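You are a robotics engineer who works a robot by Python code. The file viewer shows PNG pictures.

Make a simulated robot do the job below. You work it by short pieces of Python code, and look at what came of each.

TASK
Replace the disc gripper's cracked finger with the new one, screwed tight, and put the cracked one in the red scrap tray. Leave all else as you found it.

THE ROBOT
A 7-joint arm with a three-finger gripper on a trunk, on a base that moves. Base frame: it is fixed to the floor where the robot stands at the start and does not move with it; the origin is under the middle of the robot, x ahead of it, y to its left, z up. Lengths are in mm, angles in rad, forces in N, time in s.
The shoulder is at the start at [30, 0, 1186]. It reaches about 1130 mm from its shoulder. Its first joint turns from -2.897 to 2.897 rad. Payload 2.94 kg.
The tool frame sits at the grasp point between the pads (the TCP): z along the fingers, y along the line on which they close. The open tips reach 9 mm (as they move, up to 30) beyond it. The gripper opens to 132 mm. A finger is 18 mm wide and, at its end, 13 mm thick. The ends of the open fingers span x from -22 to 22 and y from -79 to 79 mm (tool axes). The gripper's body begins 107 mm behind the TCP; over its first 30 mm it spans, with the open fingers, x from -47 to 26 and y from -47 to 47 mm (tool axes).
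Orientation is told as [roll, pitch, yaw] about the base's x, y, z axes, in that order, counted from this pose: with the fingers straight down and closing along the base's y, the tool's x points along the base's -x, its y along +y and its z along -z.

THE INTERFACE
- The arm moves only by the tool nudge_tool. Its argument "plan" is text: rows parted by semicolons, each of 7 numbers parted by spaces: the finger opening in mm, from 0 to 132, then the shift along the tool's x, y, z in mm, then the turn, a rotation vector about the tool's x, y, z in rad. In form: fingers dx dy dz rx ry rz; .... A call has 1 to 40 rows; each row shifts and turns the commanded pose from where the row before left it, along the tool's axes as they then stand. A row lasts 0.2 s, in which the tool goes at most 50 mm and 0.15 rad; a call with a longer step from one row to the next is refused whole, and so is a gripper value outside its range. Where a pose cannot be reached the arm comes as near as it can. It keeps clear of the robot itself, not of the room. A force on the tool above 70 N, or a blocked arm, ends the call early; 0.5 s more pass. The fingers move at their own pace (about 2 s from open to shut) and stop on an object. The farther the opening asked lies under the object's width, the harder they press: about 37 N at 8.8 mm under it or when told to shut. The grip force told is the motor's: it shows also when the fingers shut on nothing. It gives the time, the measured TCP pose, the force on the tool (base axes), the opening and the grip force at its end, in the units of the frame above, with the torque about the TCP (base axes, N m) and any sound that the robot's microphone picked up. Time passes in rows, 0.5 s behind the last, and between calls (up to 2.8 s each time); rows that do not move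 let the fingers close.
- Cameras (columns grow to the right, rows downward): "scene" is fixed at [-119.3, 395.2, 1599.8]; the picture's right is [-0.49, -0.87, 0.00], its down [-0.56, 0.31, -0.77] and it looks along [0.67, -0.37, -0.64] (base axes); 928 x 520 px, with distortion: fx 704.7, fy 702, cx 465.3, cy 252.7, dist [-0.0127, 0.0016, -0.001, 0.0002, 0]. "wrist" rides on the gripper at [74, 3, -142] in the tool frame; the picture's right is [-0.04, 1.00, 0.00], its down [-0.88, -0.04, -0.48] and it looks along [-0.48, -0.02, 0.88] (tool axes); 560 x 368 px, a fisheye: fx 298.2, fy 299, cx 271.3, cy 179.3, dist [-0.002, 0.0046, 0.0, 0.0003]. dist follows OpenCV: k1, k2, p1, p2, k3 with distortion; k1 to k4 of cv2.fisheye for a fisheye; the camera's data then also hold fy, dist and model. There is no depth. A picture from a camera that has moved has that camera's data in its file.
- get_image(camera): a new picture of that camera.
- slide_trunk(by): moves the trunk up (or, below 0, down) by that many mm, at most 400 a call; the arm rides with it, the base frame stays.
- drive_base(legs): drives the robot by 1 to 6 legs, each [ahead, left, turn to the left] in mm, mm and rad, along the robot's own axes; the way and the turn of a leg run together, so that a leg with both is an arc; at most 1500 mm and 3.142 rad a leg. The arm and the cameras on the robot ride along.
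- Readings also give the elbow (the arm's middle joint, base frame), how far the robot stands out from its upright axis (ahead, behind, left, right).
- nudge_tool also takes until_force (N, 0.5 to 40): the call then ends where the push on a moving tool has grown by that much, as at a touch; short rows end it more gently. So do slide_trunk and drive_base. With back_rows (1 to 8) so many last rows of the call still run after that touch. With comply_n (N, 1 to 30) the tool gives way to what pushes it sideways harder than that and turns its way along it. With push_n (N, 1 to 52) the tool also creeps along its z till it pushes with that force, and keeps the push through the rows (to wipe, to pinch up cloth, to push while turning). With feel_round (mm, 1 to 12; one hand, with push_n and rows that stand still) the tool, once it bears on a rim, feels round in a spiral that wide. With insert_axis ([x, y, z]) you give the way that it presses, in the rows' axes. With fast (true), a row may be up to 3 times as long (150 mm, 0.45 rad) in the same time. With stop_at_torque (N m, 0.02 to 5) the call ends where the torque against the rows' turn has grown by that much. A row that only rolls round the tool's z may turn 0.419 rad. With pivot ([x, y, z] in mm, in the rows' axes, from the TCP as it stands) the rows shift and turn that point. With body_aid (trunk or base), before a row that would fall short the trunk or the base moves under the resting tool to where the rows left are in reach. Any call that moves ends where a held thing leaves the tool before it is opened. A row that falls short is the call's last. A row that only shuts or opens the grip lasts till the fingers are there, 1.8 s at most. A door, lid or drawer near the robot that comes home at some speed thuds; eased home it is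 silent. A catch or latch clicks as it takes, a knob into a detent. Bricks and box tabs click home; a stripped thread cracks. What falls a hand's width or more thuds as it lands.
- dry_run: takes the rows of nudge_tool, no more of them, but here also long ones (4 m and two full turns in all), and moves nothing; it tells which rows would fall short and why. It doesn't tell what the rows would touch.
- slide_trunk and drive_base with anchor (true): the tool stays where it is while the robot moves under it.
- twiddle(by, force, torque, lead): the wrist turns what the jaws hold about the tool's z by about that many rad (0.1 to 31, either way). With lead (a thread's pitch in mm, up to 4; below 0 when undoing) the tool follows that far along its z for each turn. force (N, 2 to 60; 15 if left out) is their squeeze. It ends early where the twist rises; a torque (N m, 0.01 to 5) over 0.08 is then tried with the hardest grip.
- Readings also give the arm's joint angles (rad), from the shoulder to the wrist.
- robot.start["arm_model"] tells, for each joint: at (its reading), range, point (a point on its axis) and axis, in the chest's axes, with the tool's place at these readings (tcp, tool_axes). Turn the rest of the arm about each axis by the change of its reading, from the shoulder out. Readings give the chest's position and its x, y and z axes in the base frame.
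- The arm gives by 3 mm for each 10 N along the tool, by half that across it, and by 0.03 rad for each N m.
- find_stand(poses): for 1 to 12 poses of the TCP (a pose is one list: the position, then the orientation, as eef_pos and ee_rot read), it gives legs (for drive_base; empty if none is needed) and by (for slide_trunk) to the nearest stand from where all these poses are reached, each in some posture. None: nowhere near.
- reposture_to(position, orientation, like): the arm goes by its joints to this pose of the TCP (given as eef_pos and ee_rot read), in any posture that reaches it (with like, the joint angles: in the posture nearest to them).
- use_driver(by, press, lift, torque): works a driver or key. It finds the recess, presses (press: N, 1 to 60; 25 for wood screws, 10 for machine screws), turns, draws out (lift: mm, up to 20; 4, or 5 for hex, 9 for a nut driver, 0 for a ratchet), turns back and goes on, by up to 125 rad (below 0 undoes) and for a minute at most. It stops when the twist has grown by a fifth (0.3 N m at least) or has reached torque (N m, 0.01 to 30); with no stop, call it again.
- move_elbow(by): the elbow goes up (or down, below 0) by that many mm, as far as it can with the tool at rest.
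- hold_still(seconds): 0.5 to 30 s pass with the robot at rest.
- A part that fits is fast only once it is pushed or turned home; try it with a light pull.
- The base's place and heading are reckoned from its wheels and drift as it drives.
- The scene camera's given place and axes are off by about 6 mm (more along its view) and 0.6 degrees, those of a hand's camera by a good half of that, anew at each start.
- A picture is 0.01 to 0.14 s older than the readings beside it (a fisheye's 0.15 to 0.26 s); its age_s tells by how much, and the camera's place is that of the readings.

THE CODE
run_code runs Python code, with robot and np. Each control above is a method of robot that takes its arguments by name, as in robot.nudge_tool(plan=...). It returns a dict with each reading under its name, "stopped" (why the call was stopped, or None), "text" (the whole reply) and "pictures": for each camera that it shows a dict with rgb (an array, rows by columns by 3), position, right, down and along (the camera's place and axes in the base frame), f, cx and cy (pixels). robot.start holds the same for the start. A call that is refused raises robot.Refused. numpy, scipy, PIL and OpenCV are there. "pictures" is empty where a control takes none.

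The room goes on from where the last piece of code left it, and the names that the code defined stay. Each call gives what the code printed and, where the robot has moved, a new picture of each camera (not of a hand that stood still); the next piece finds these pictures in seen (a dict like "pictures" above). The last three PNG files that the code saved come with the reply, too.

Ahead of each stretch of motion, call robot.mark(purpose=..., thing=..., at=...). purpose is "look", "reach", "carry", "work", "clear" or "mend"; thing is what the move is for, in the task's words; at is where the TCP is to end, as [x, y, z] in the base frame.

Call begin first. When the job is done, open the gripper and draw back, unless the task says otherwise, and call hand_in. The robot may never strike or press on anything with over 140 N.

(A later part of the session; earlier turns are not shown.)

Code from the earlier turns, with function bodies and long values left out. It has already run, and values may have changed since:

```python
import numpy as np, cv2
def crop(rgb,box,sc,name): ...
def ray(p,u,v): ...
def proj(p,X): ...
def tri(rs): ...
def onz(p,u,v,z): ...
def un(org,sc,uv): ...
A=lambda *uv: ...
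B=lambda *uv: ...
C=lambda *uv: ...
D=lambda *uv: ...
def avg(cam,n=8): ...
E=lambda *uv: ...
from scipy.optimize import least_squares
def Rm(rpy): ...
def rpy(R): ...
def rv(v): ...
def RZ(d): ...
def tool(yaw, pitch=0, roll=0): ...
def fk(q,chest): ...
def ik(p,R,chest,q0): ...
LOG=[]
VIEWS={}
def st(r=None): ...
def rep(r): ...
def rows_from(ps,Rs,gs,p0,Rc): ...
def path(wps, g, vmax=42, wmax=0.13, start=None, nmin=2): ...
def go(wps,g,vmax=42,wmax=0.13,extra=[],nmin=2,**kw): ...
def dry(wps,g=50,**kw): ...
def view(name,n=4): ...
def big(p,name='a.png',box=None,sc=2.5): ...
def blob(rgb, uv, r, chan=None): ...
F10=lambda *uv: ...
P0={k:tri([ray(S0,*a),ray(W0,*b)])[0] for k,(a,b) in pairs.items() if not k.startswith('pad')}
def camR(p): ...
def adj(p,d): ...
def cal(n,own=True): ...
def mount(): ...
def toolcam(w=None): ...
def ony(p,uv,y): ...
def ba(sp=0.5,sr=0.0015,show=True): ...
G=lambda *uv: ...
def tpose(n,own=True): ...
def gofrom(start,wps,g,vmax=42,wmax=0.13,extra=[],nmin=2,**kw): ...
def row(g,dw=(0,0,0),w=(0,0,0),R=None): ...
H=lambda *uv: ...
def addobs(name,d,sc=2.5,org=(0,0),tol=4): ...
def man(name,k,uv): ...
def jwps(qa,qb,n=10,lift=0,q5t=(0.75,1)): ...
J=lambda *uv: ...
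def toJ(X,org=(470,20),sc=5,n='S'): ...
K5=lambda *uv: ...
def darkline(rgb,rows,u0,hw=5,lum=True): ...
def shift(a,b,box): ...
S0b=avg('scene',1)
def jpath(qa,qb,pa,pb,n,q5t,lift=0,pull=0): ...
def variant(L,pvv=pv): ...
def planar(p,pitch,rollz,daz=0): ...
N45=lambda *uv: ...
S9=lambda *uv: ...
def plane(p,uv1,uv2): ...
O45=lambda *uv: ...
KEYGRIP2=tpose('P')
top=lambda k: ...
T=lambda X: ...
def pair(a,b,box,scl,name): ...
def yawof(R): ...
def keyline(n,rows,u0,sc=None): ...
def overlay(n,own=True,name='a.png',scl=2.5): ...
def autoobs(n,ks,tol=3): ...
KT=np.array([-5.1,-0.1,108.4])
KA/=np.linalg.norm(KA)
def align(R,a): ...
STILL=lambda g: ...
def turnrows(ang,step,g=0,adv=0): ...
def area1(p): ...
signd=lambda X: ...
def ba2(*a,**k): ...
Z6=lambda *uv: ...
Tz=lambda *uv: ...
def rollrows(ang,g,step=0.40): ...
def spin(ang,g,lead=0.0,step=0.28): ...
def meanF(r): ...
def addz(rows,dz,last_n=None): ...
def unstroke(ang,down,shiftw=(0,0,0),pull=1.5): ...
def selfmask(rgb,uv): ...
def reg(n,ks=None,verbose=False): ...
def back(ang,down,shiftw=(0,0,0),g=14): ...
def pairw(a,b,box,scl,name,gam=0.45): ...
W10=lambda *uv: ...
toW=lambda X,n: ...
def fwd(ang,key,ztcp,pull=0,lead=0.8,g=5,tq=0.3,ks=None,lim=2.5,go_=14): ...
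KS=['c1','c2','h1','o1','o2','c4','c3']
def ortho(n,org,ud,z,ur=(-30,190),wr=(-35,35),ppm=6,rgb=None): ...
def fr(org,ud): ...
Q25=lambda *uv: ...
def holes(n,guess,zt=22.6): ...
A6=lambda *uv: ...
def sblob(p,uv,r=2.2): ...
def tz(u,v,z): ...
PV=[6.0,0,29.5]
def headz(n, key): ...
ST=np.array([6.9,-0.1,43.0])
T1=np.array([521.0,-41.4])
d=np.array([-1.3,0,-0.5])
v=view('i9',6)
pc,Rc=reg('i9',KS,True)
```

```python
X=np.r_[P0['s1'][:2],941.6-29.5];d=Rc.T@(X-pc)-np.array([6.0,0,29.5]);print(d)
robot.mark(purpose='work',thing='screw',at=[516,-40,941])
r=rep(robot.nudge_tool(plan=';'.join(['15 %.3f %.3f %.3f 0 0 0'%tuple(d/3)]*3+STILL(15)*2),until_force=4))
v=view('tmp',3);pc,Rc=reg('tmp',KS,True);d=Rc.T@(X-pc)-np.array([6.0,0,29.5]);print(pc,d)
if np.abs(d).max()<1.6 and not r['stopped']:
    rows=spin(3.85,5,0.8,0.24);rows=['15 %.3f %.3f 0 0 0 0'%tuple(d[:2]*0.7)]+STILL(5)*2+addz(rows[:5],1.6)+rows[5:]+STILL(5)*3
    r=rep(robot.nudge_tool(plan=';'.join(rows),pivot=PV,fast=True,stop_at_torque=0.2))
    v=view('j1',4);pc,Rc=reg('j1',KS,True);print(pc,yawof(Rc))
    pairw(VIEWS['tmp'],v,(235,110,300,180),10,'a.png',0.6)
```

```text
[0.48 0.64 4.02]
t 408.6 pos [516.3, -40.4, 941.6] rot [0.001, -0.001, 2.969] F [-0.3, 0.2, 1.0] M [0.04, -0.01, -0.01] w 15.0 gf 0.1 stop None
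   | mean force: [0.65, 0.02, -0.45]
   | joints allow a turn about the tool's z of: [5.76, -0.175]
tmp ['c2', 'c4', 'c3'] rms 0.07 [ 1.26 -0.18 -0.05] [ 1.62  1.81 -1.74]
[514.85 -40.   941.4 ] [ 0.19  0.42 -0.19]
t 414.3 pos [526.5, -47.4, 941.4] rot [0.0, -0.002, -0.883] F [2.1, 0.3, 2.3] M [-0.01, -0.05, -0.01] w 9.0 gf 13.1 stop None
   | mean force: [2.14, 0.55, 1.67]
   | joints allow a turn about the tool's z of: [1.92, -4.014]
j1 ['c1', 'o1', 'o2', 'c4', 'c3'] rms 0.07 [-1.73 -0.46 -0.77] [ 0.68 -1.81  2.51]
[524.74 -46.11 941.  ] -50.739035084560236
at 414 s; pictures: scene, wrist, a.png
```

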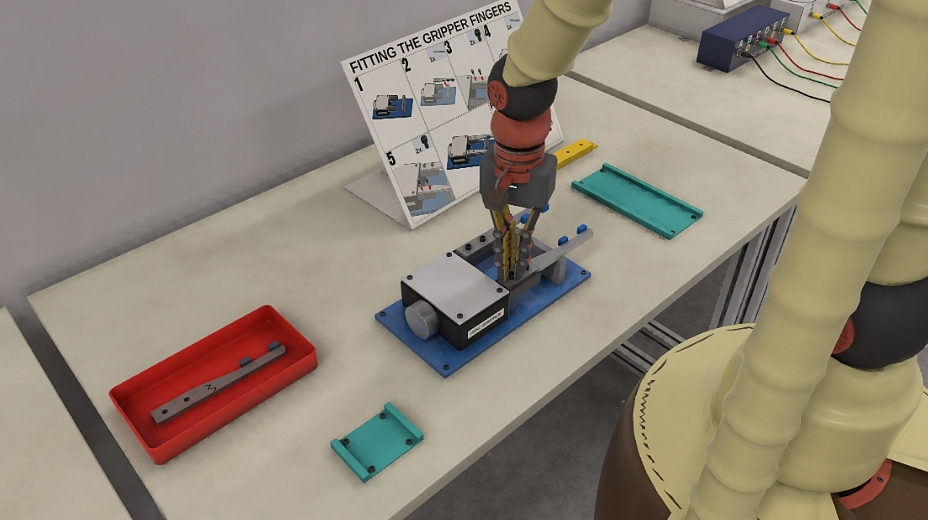

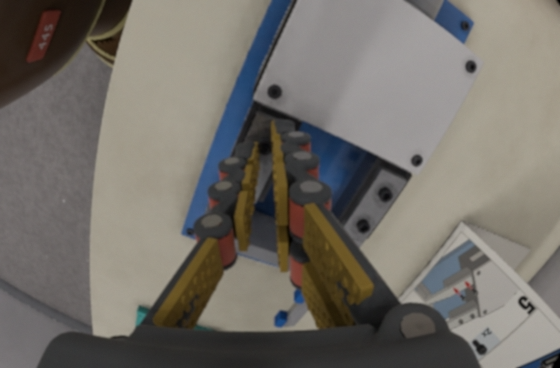

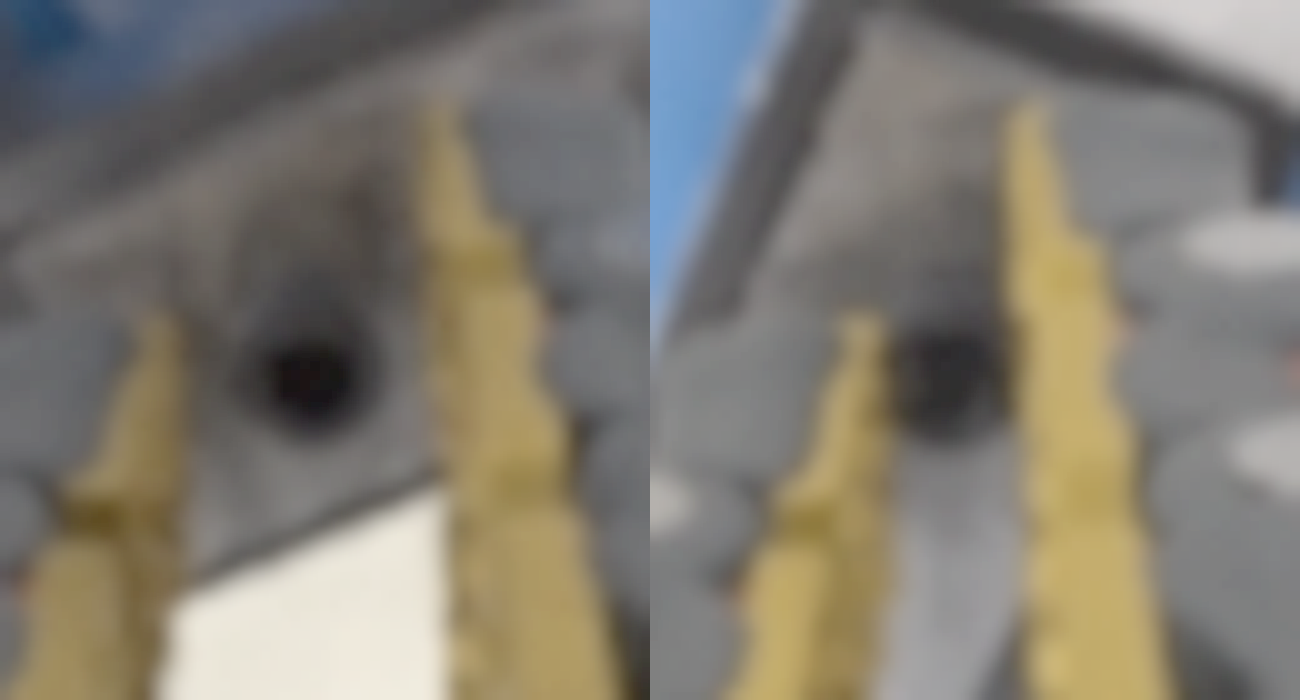

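```python
r=rep(robot.nudge_tool(plan=';'.join([row(5,(0,0,0.9))]*3+STILL(5)*4)))
v=view('tmp',4);pc,Rc=reg('tmp',KS,True);print(pc)
```

```text
t 415.8 pos [526.4, -47.4, 941.6] rot [0.002, -0.004, -0.883] F [4.1, 1.1, -2.8] M [0.0, -0.12, -0.04] w 9.0 gf 13.6 stop None
   | mean force: [3.98, 1.68, -3.04]
   | joints allow a turn about the tool's z of: [1.92, -4.014]
tmp ['c1', 'o1', 'o2', 'c4', 'c3'] rms 0.07 [-1.13 -0.57 -1.01] [-0.05 -0.48 -1.22]
[524.67 -46.1  941.15]
at 416 s; pictures: scene, wrist
```

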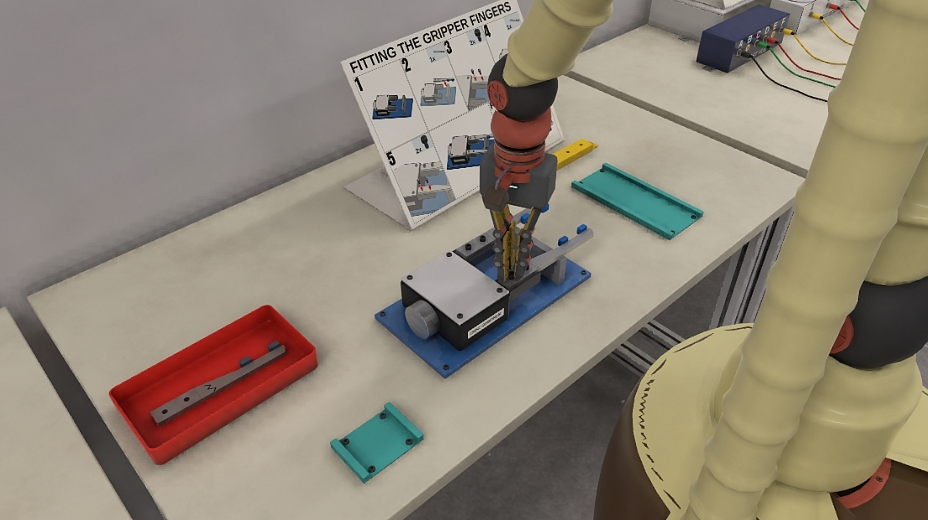

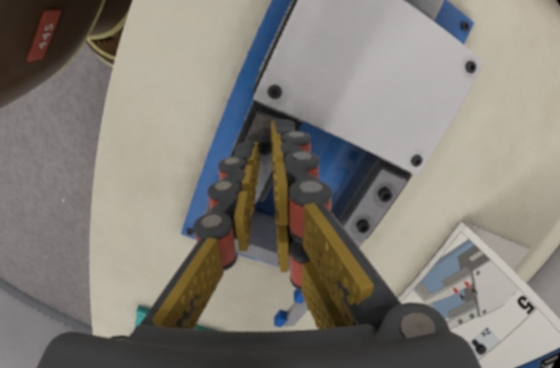

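```python
robot.mark(purpose='work',thing='screw',at=[526,-47,939])
z=940.8;dn=1.6;TOT1=3.85
for i in range(5):
    back(-3.85,dn,shiftw=(1.0,0.3,0) if i==0 else (0,0,0))
    F=fwd(3.85,'s1',z,ks=KS,tq=0.1)
    if F is None: break
    TOT1+=3.85
    zn=max(939.8,z-0.49);dn=(z-0.49)-zn;z=zn
print(TOT1)
v=view('j2',4);pc,Rc=reg('j2',KS,True);print(pc,yawof(Rc))
pairw(VIEWS['j1'],v,(235,110,300,180),10,'a.png',0.6)
```

```text
424.3 corr [-2.09  1.42  0.76] [525.2, -45.7, 939.7] -50.8 F [2.6 7.8 0.8] Mz -0.03 w 8.6 None []
433.8 corr [ 0.67 -0.69 -0.06] [524.8, -47.2, 939.0] -50.8 F [-0.8  1.4 -0.2] Mz -0.01 w 8.8 None []
442.6 corr [-0.23 -0.23  0.93] [525.3, -45.0, 939.0] -50.3 F [2.6 1.9 0.9] Mz 0.03 w 8.7 None []
451.3 corr [ 0.41  0.36 -0.08] [526.3, -46.3, 937.7] -50.7 F [0.3 1.8 0.2] Mz -0.02 w 9.5 None []
459.3 corr [-0.48 -0.26 -0.48] [528.9, -40.8, 942.0] 9.2 F [0.4 0.5 1.9] Mz 0.01 w 5.1 stopped in row 16: the held thing left the tool; the commanded pose is now the measured one []
19.25
j2 ['c2', 'c3'] rms 0.15 [-0.12  0.37  0.88] [ 1.5  -3.3   3.88]
[527.31 -40.35 941.96] 8.748698749266014
at 459 s; pictures: scene, wrist, a.png
```

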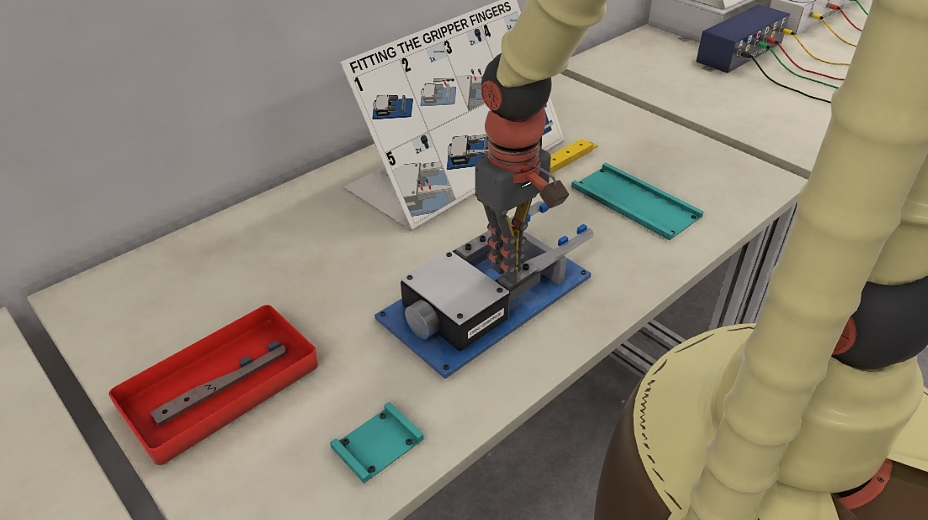

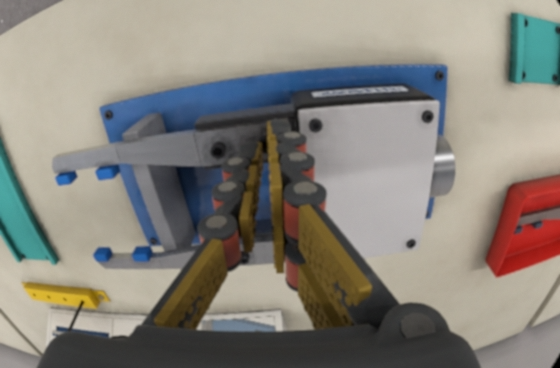

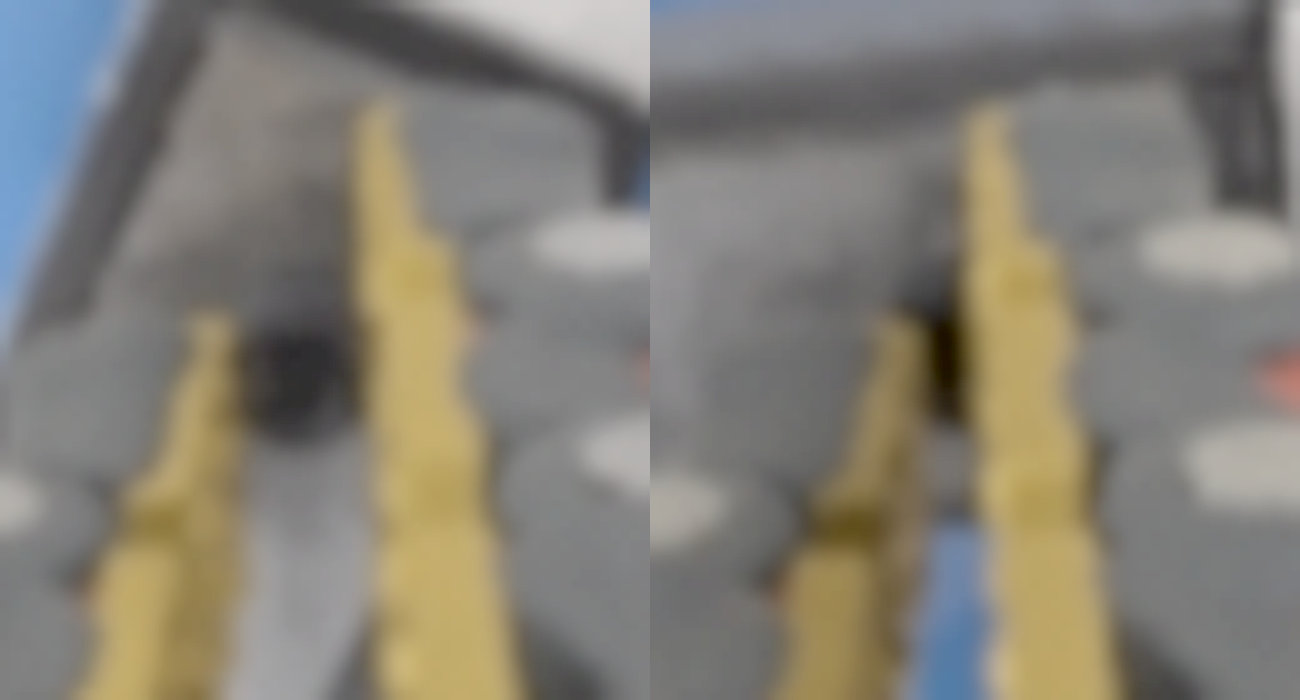

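```python
print(KEYGRIP2,KT,KA)
for l in LOG:
    if 780<l['eef_pos'][0]<860 and l['eef_pos'][1]>-340: print(l['time_s'],l['eef_pos'],l['ee_rot'],l['contact_force'],l['grip_width'],l['grasp_force'],(l['stopped'] or '')[:30])
big(VIEWS['g1'],'a.png',(350,60,470,240),6)
big(VIEWS['i1'],'b.png',(410,40,530,220),6)
big(VIEWS['j2']['scene'],'c.png',(510,100,590,190),10)
```

```text
(array([ 813.66, -271.75,  950.03]), array([[ 0.07,  1.  , -0.01],
       [ 0.99, -0.07, -0.14],
       [-0.14,  0.  , -0.99]])) [ -5.1  -0.1 108.4] [ 0.03 -0.    1.  ]
20.2 [790.7, -288.3, 942.1] [-0.001, -1.249, -0.068] [-0.3, 0.2, -0.6] 6.0 35.3 
21.2 [785.9, -289.9, 925.0] [-0.001, -1.249, -0.068] [-0.4, -0.5, 0.0] 6.0 35.6 
23.3 [788.0, -291.8, 922.0] [-0.004, -1.247, -0.067] [0.4, -0.9, 0.6] 6.0 35.7 stopped in row 8: the force on
25.9 [787.8, -291.5, 909.2] [-0.003, -1.25, -0.068] [0.3, -0.1, 1.2] 6.0 35.8 
26.9 [787.7, -291.0, 909.2] [-0.005, -1.25, -0.067] [1.4, -0.7, 0.8] 6.0 35.6 stopped in row 3: the force on
32.3 [811.1, -271.5, 984.1] [0.004, 0.0, 1.508] [-0.3, -1.0, -0.4] 28.0 0.1 
38.6 [813.6, -268.0, 973.0] [0.001, -0.141, -1.645] [-1.4, 0.7, 1.1] 28.0 0.1 
40.6 [812.8, -270.9, 950.3] [0.002, -0.143, -1.646] [-0.7, -0.1, -0.1] 4.8 35.7 
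138.9 [819.8, -294.9, 964.9] [0.018, -0.027, 2.769] [-0.2, -0.8, -0.6] 4.8 35.2 
142.4 [821.5, -294.4, 951.8] [0.015, -0.034, 2.779] [-0.4, -0.3, 1.1] 4.8 36.1 stopped in row 13: the force o
at 459 s; pictures: a.png, b.png, c.png
```

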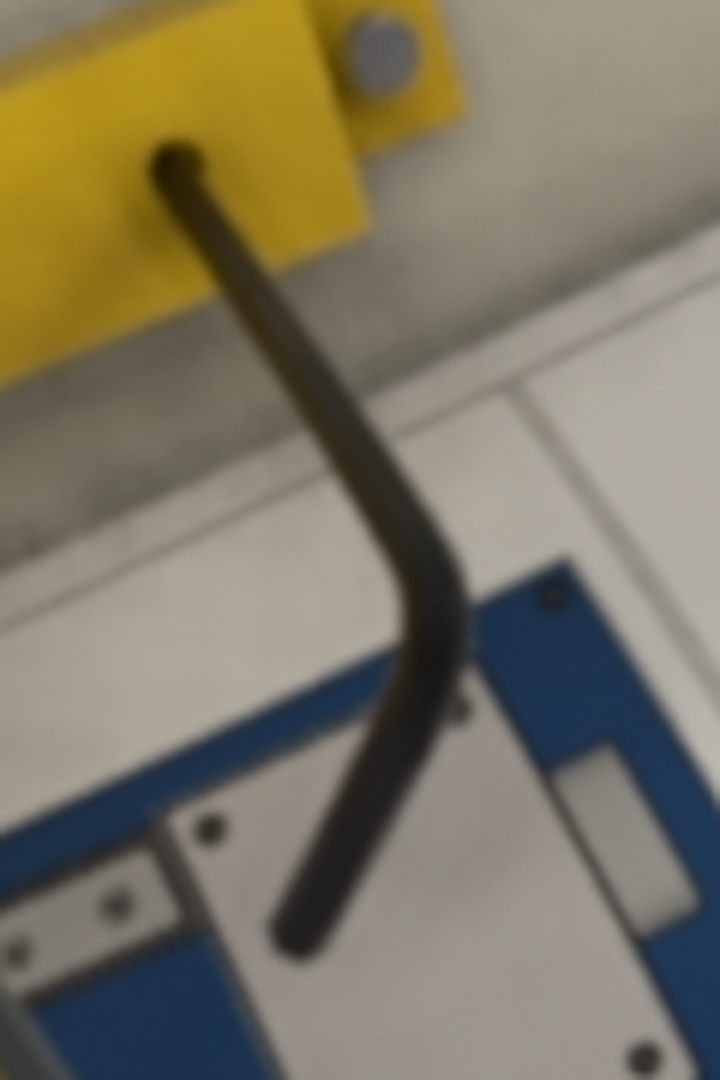

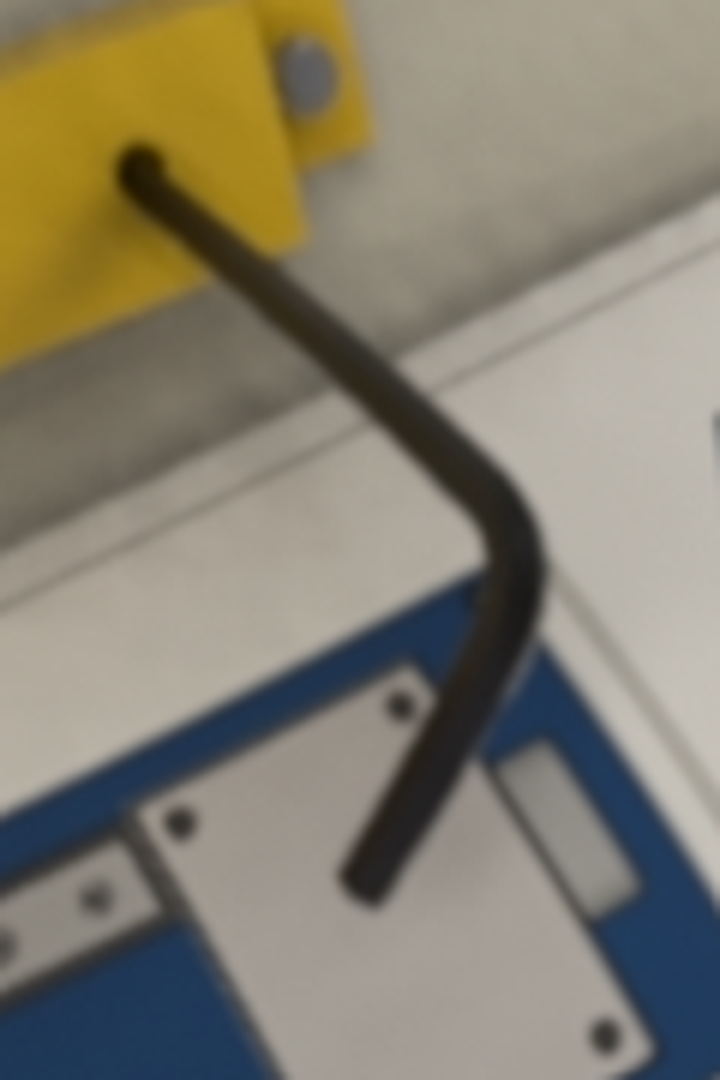

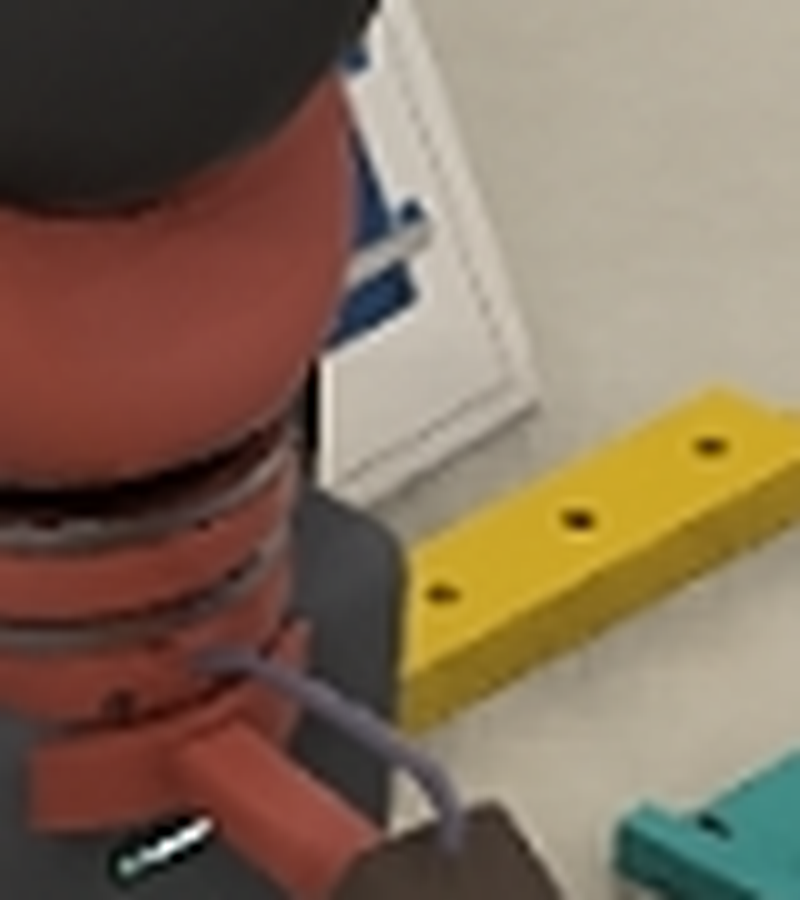

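```python
def cv(box,sc,pts): return [((x+.5)/sc-.5+box[0],(y+.5)/sc-.5+box[1]) for x,y in pts]
A_=cv((350,60),6,[(195,205),(405,520),(405,738),(300,932)]);B_=cv((410,40),6,[(170,198),(460,465),(476,695),(364,890)])
sc1=VIEWS['i1']['scene'];L=darkline(sc1['rgb'],range(140,162),540.5,5);cf=np.polyfit(L[:,1],L[:,0],1);print(cf,L[:,0].round(1))
pls=[plane(cal('g1'),A_[0],A_[1]),plane(cal('i1'),B_[0],B_[1]),plane(cal('S'),(np.polyval(cf,140),140),(np.polyval(cf,161),161))]
def isect(pls,z):
    A=np.array([n[:2] for o,n in pls]);b=np.array([n@o-n[2]*z for o,n in pls]);x=np.linalg.lstsq(A,b,rcond=None)[0];return np.r_[x,z],A@x-b
for z in (855.5,930): print(isect(pls,z))
E_=tri([ray(cal('g1'),*A_[3]),ray(cal('i1'),*B_[3])]);print(E_)
Kb,_=isect(pls,855.5);Kt,_=isect(pls,930);kax=(Kt-Kb)/np.linalg.norm(Kt-Kb);print(kax,np.degrees(np.arccos(kax[2])),np.degrees(np.arctan2(kax[1],kax[0])))
sdir=E_[0]-Kb;h=sdir@kax;sdir-=h*kax;print(h,np.linalg.norm(sdir),np.degrees(np.arctan2(sdir[1],sdir[0])))
big(sc1,'c.png',(510,100,590,190),10)
```

```text
[ -0.02 543.16] [540.1 540.1 540.1 540.  540.  539.9 539.9 539.8 539.9 540.  539.8 539.6 539.7 539.9 539.8 539.7 539.5 539.7 539.8 539.7 539.6 539.6]
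(array([ 812.07, -291.03,  855.5 ]), array([-0.41,  0.37, -0.13]))
(array([ 826.04, -296.59,  930.  ]), array([ 0.09, -0.08,  0.03]))
(array([ 858.16, -306.42,  925.77]), [0.3, 0.3])
[ 0.18 -0.07  0.98] 11.412415871662672 -21.68023134663968
78.47626255770184 33.76289804427248 -16.954069862431663
at 459 s; pictures: c.png
```

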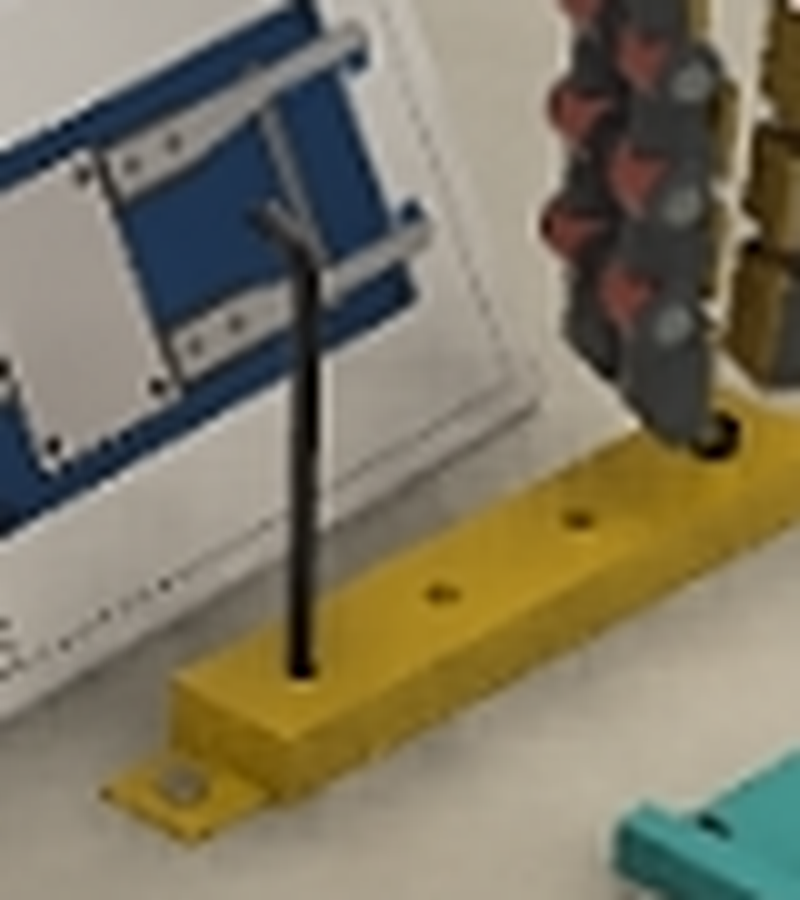

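```python
Rg=tool(-19,10.5);print(Rg[:,2],-kax)
bend=Kb+kax*79.5
pg=bend-Rg@np.array([7,0,15.5]);ppre=pg-Rg[:,2]*26;print(pg,ppre)
for pt_ in [(-47,47,-107),(-47,-47,-107),(-55,0,-200),(-60,0,-300),(-22,20,29)]: print(pt_,signd(pg+Rg@np.array(pt_)).round(1))
print(signd([700,-200,900]))
p,R=st()
wps=[(p+(0,0,25),R),((600,-110,995),tool(0,3)),((790,-280,1005),tool(-17,9)),(ppre-Rg[:,2]*10,Rg)]
rows=path(wps,(5,26,0.2),42,0.13)+['26 0 0 %.1f 0 0 0'%z for z in (4,3,2,1)]+STILL(26)*2
t=robot.dry_run(plan=';'.join(rows))['text'];print(len(rows),t)
if t.startswith('every row'):
    robot.mark(purpose='reach',thing='hex key',at=list(pg.round(1)))
    r=rep(robot.nudge_tool(plan=';'.join(rows)))
    v=view('k1',6);pc,Rc=reg('k1',['y2','y3','y4','r3'],True);print(pc,rpy(Rc))
    big(v,'a.png',(200,80,340,260),6)
    big(v['scene'],'c.png',(510,90,590,190),10)
    pairw(VIEWS['A']['scene'] if 'scene' in VIEWS['A'] else S0b,v['scene'],(455,220,565,300),6,'b.png')
```

```text
[-0.17  0.06 -0.98] [-0.18  0.07 -0.98]
[ 835.87 -300.    947.39] [ 840.35 -301.55  972.96]
(-47, 47, -107) 46.8
(-47, -47, -107) 93.2
(-55, 0, -200) 94.9
(-60, 0, -300) 124.6
(-22, 20, 29) 34.4
141.30751121152701
21 every row is in reach
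t 464.2 pos [837.7, -302.5, 971.9] rot [0.003, 0.185, -0.333] F [-0.3, -0.5, -0.2] M [-0.01, -0.02, 0.06] w 26.4 gf 0.1 stop None
   | mean force: [-0.19, 0.03, -0.14]
   | joints allow a turn about the tool's z of: [2.793, -2.967]
k1 ['y3', 'y4', 'r3'] rms 0.20 [-1.31  0.03  1.9 ] [-1.11 -0.7   0.49]
[ 837.41 -301.84  970.34] [ 0.    0.19 -0.34]
at 464 s; pictures: scene, wrist, a.png, c.png, b.png
```

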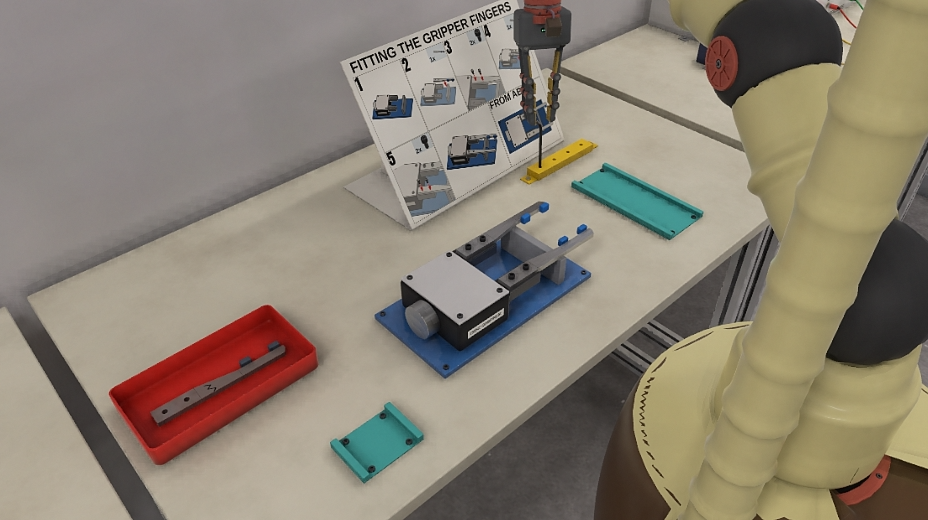

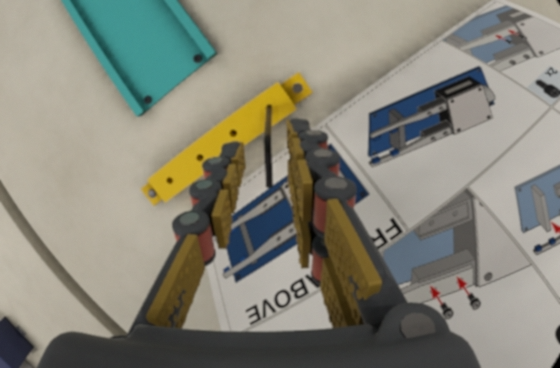

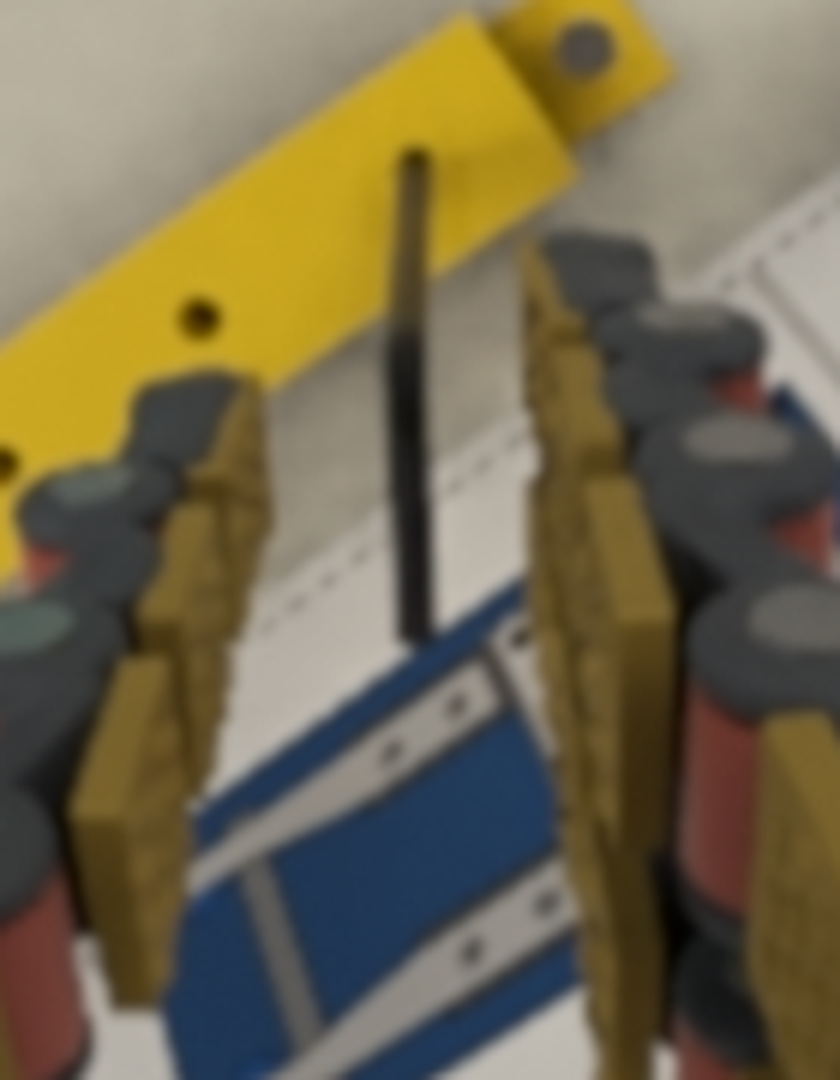

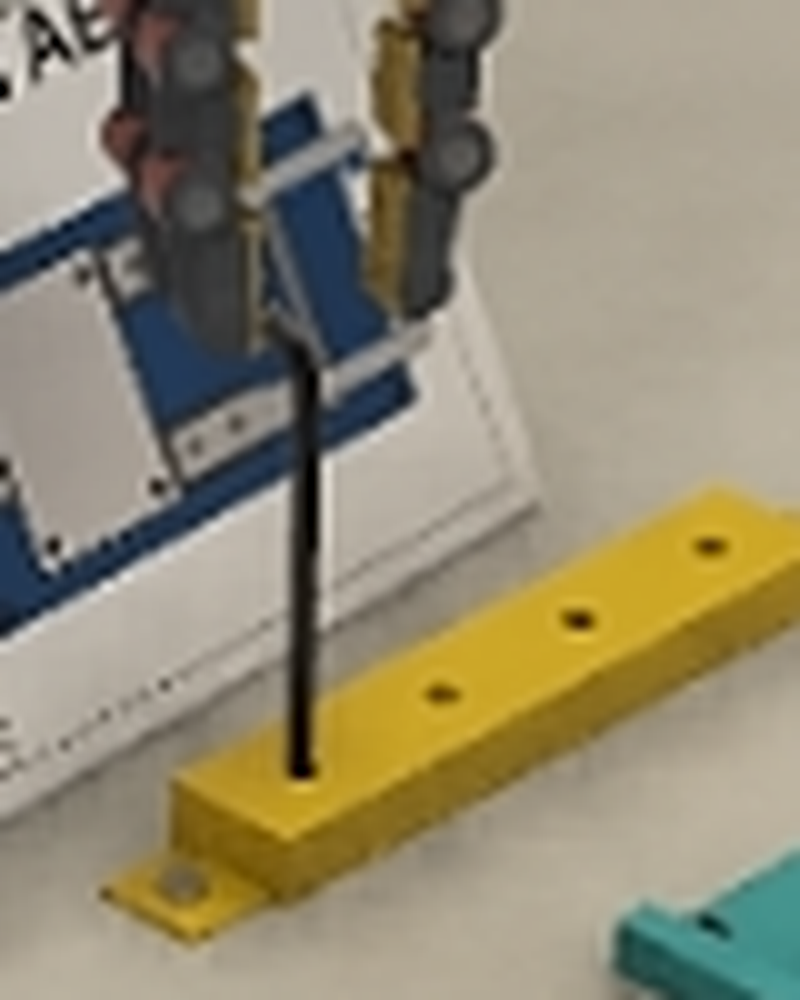

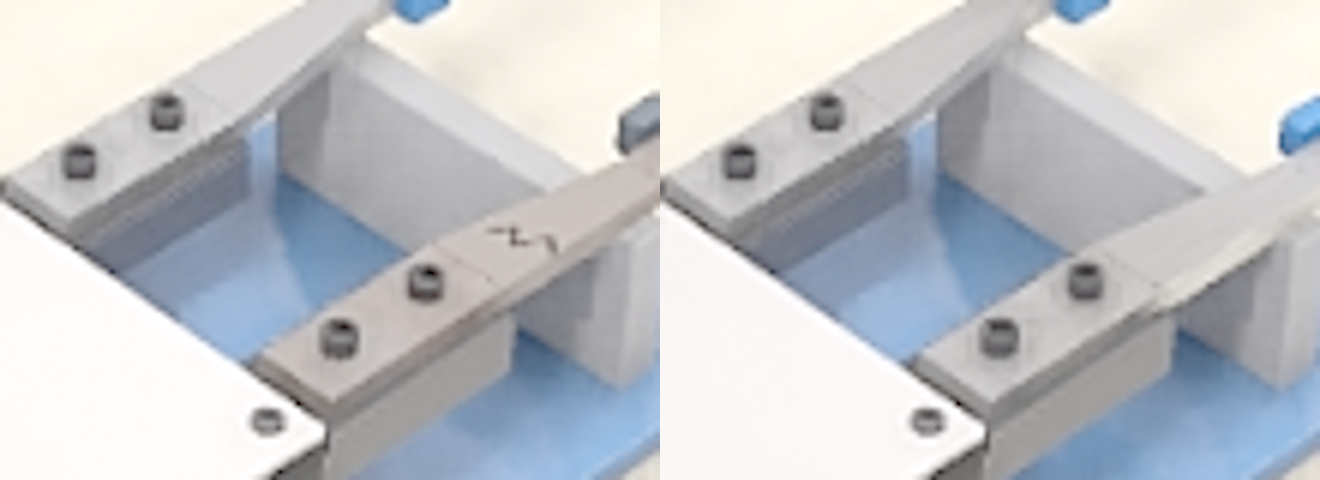

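```python
C_=cv((200,80),6,[(414,185),(403,345),(406,420),(416,636)])
E_=tri([ray(cal('g1'),*A_[3]),ray(cal('i1'),*B_[3]),ray(cal('k1'),*C_[3])]);print(E_)
pls2=pls+[plane(cal('k1'),C_[0],C_[1])]
for z in (855.5,930): print(isect(pls2,z))
# fit rigid L model
def Lm(x):
    tip=np.array([x[0],x[1],842.5]);R=rv(x[2:5])@Rg
    a=-R[:,2];s_=-R[:,0];return tip,a,s_
def res(x):
    tip,a,s_=Lm(x);bd=tip+a*x[5];out=[]
    for (o,n),w in zip(pls2,(1,1,.6,1)):
        out+=[w*n@(tip+a*20-o),w*n@(tip+a*80-o)]
    for nm,P_ in(('g1',A_),('i1',B_),('k1',C_)):
        o,n=plane(cal(nm),P_[2],P_[3]);out+=[n@(bd+s_*12-o),n@(bd+s_*32-o)]
        o,d=ray(cal(nm),*P_[3]);out+=list(np.cross(bd+s_*x[6]-o,d))
    out+=[(x[5]-92)/1.5,(x[6]-32)/1.0]
    h=tip+a*13/a[2];out+=list((h[:2]-P0['y1'][:2]-[0.9,-0.3])/0.5)
    return out
so=least_squares(res,[810,-290,0,0,0,92,32]);print(so.x,np.abs(so.fun).max())
tip,a,s_=Lm(so.x);bend=tip+a*so.x[5];print(tip,bend,np.degrees(np.arccos(a[2])),np.degrees(np.arctan2(a[1],a[0])),np.degrees(np.arctan2(s_[1],s_[0])))
print('bend in tool',Rc.T@(bend-pc),'axis',Rc.T@-a,'short',Rc.T@s_)
```

```text
(array([ 856.69, -307.55,  927.65]), [0.5, 0.4, 0.2])
(array([ 811.96, -291.14,  855.5 ]), array([-0.37,  0.36, -0.29, -0.17]))
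(array([ 825.87, -296.76,  930.  ]), array([ 0.15, -0.09, -0.21, -0.27]))
[ 809.73 -290.16    0.01    0.01   -0.01   93.26   32.31] 0.842516067637329
[ 809.73 -290.16  842.5 ] [ 826.66 -297.07  933.95] 11.30897946523194 -22.202939617306697 -19.243703078430478
bend in tool [ 4.8   0.84 37.93] axis [0.01 0.01 1.  ] short [-1.   -0.    0.01]
at 464 s; pictures: none, as the robot has not moved
```

```python
ax_=Rc.T@-a;w=np.cross([0,0,1.],ax_);print(w)
bt=Rc.T@(bend-pc);d=bt-rv(w)@np.array([7,0,15.5]);print(d)
ws=np.array([.12,.22,.26,.2,.13,.07]);wl=np.array([.4,.35,.25,0,0,0])
rows=['%.1f %.3f %.3f %.3f %.4f %.4f 0'%(g,d[0]*l,d[1]*l,d[2]*k,w[0]*l,w[1]*l) for g,k,l in zip((26,26,18,18,18,18),ws,wl)]+STILL(18)*2
r=rep(robot.nudge_tool(plan=';'.join(rows),until_force=4))
v=view('k2',6);pc,Rc=reg('k2',['y2','y3','y4','r3'],True);print(pc,rpy(Rc))
print('bend in tool',Rc.T@(bend-pc),'axis',Rc.T@-a,'short',Rc.T@s_)
big(v,'a.png',(200,80,340,260),6)
```

```text
[-0.01  0.01  0.  ]
[-2.37  0.73 22.51]
t 466.0 pos [836.2, -299.6, 948.6] rot [0.005, 0.197, -0.333] F [0.0, -0.6, 0.0] M [0.03, 0.01, 0.03] w 18.3 gf 0.1 stop None
   | mean force: [0.56, 0.1, -0.03]
   | joints allow a turn about the tool's z of: [2.793, -2.967]
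k2 ['y3', 'y4', 'r3'] rms 0.07 [ 1.05 -0.34  0.08] [0.78 2.1  2.  ]
[ 835.15 -298.35  948.58] [ 0.01  0.2  -0.34]
bend in tool [ 5.44 -1.71 15.98] axis [0. 0. 1.] short [-1.  0.  0.]
at 466 s; pictures: scene, wrist, a.png
```

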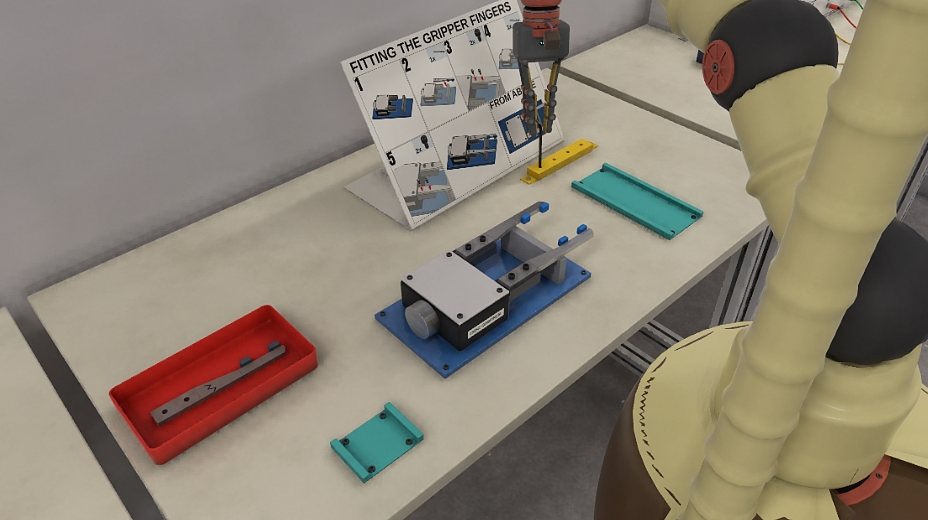

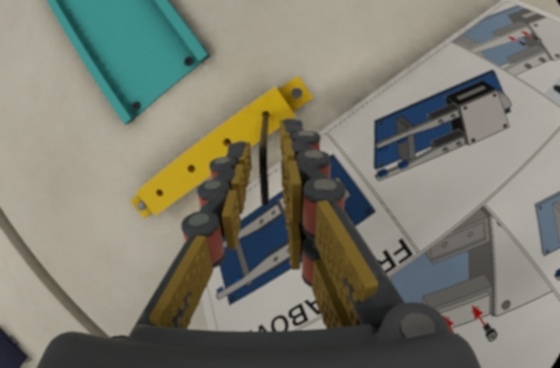

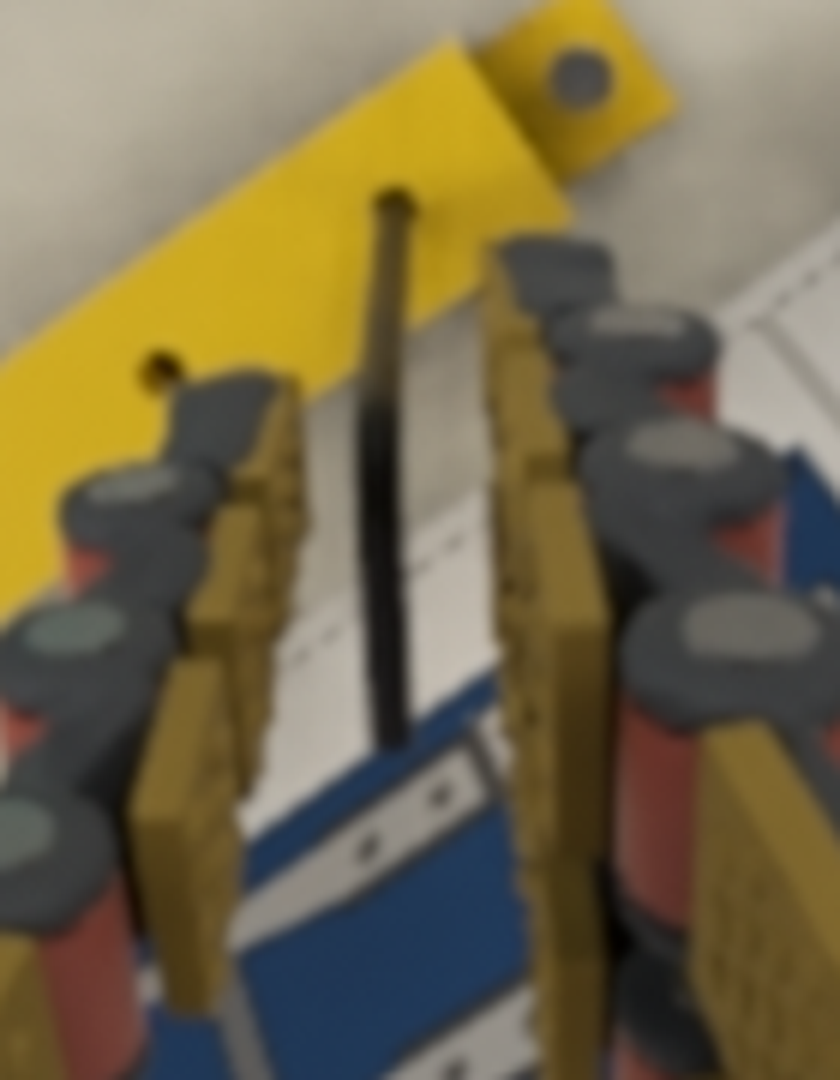

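```python
r=rep(robot.nudge_tool(plan=';'.join(['18 -0.4 -0.35 0.1 0 0 0']*3+STILL(0)*3)))
v=view('k3',6);pc,Rc=reg('k3',['y2','y3','y4','r3'],True);print(pc,rpy(Rc))
print('bend in tool',Rc.T@(bend-pc),'tip',Rc.T@(tip-pc),'axis',Rc.T@-a,'short',Rc.T@s_)
robot.mark(purpose='carry',thing='hex key',at=list((st()[0]-Rc[:,2]*34).round(1)))
r=rep(robot.nudge_tool(plan=';'.join(['0 0 0 %.1f 0 0 0'%-z for z in (1.5,3,4.5,6,7,7,5)]+STILL(0)*2),until_force=10))
v2=view('k4',6)
pairw(v,v2,(235,95,300,215),9,'a.png',0.7)
big(v2['scene'],'c.png',(510,70,590,190),8)
```

```text
t 468.1 pos [836.9, -301.1, 949.0] rot [0.016, 0.197, -0.332] F [-0.3, 0.4, 0.3] M [-0.02, -0.02, -0.04] w 4.8 gf 35.7 stop None
   | mean force: [-0.1, 0.05, 0.15]
   | joints allow a turn about the tool's z of: [2.793, -2.967]
k3 ['y3', 'y4', 'r3'] rms 0.08 [ 0.45 -0.2   0.11] [0.34 1.04 2.15]
[ 835.72 -300.45  948.38] [ 0.02  0.2  -0.33]
bend in tool [ 6.68 -0.04 16.03] tip [  6.82  -0.61 109.29] axis [ 0.   -0.01  1.  ] short [-1. -0.  0.]
t 470.4 pos [843.4, -304.4, 982.7] rot [0.016, 0.197, -0.332] F [-0.4, 0.2, 1.1] M [0.0, 0.03, 0.02] w 4.8 gf 35.7 stop None
   | mean force: [-0.04, -0.12, -0.53]
   | joints allow a turn about the tool's z of: [2.793, -2.967]
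at 470 s; pictures: scene, wrist, a.png, c.png
```

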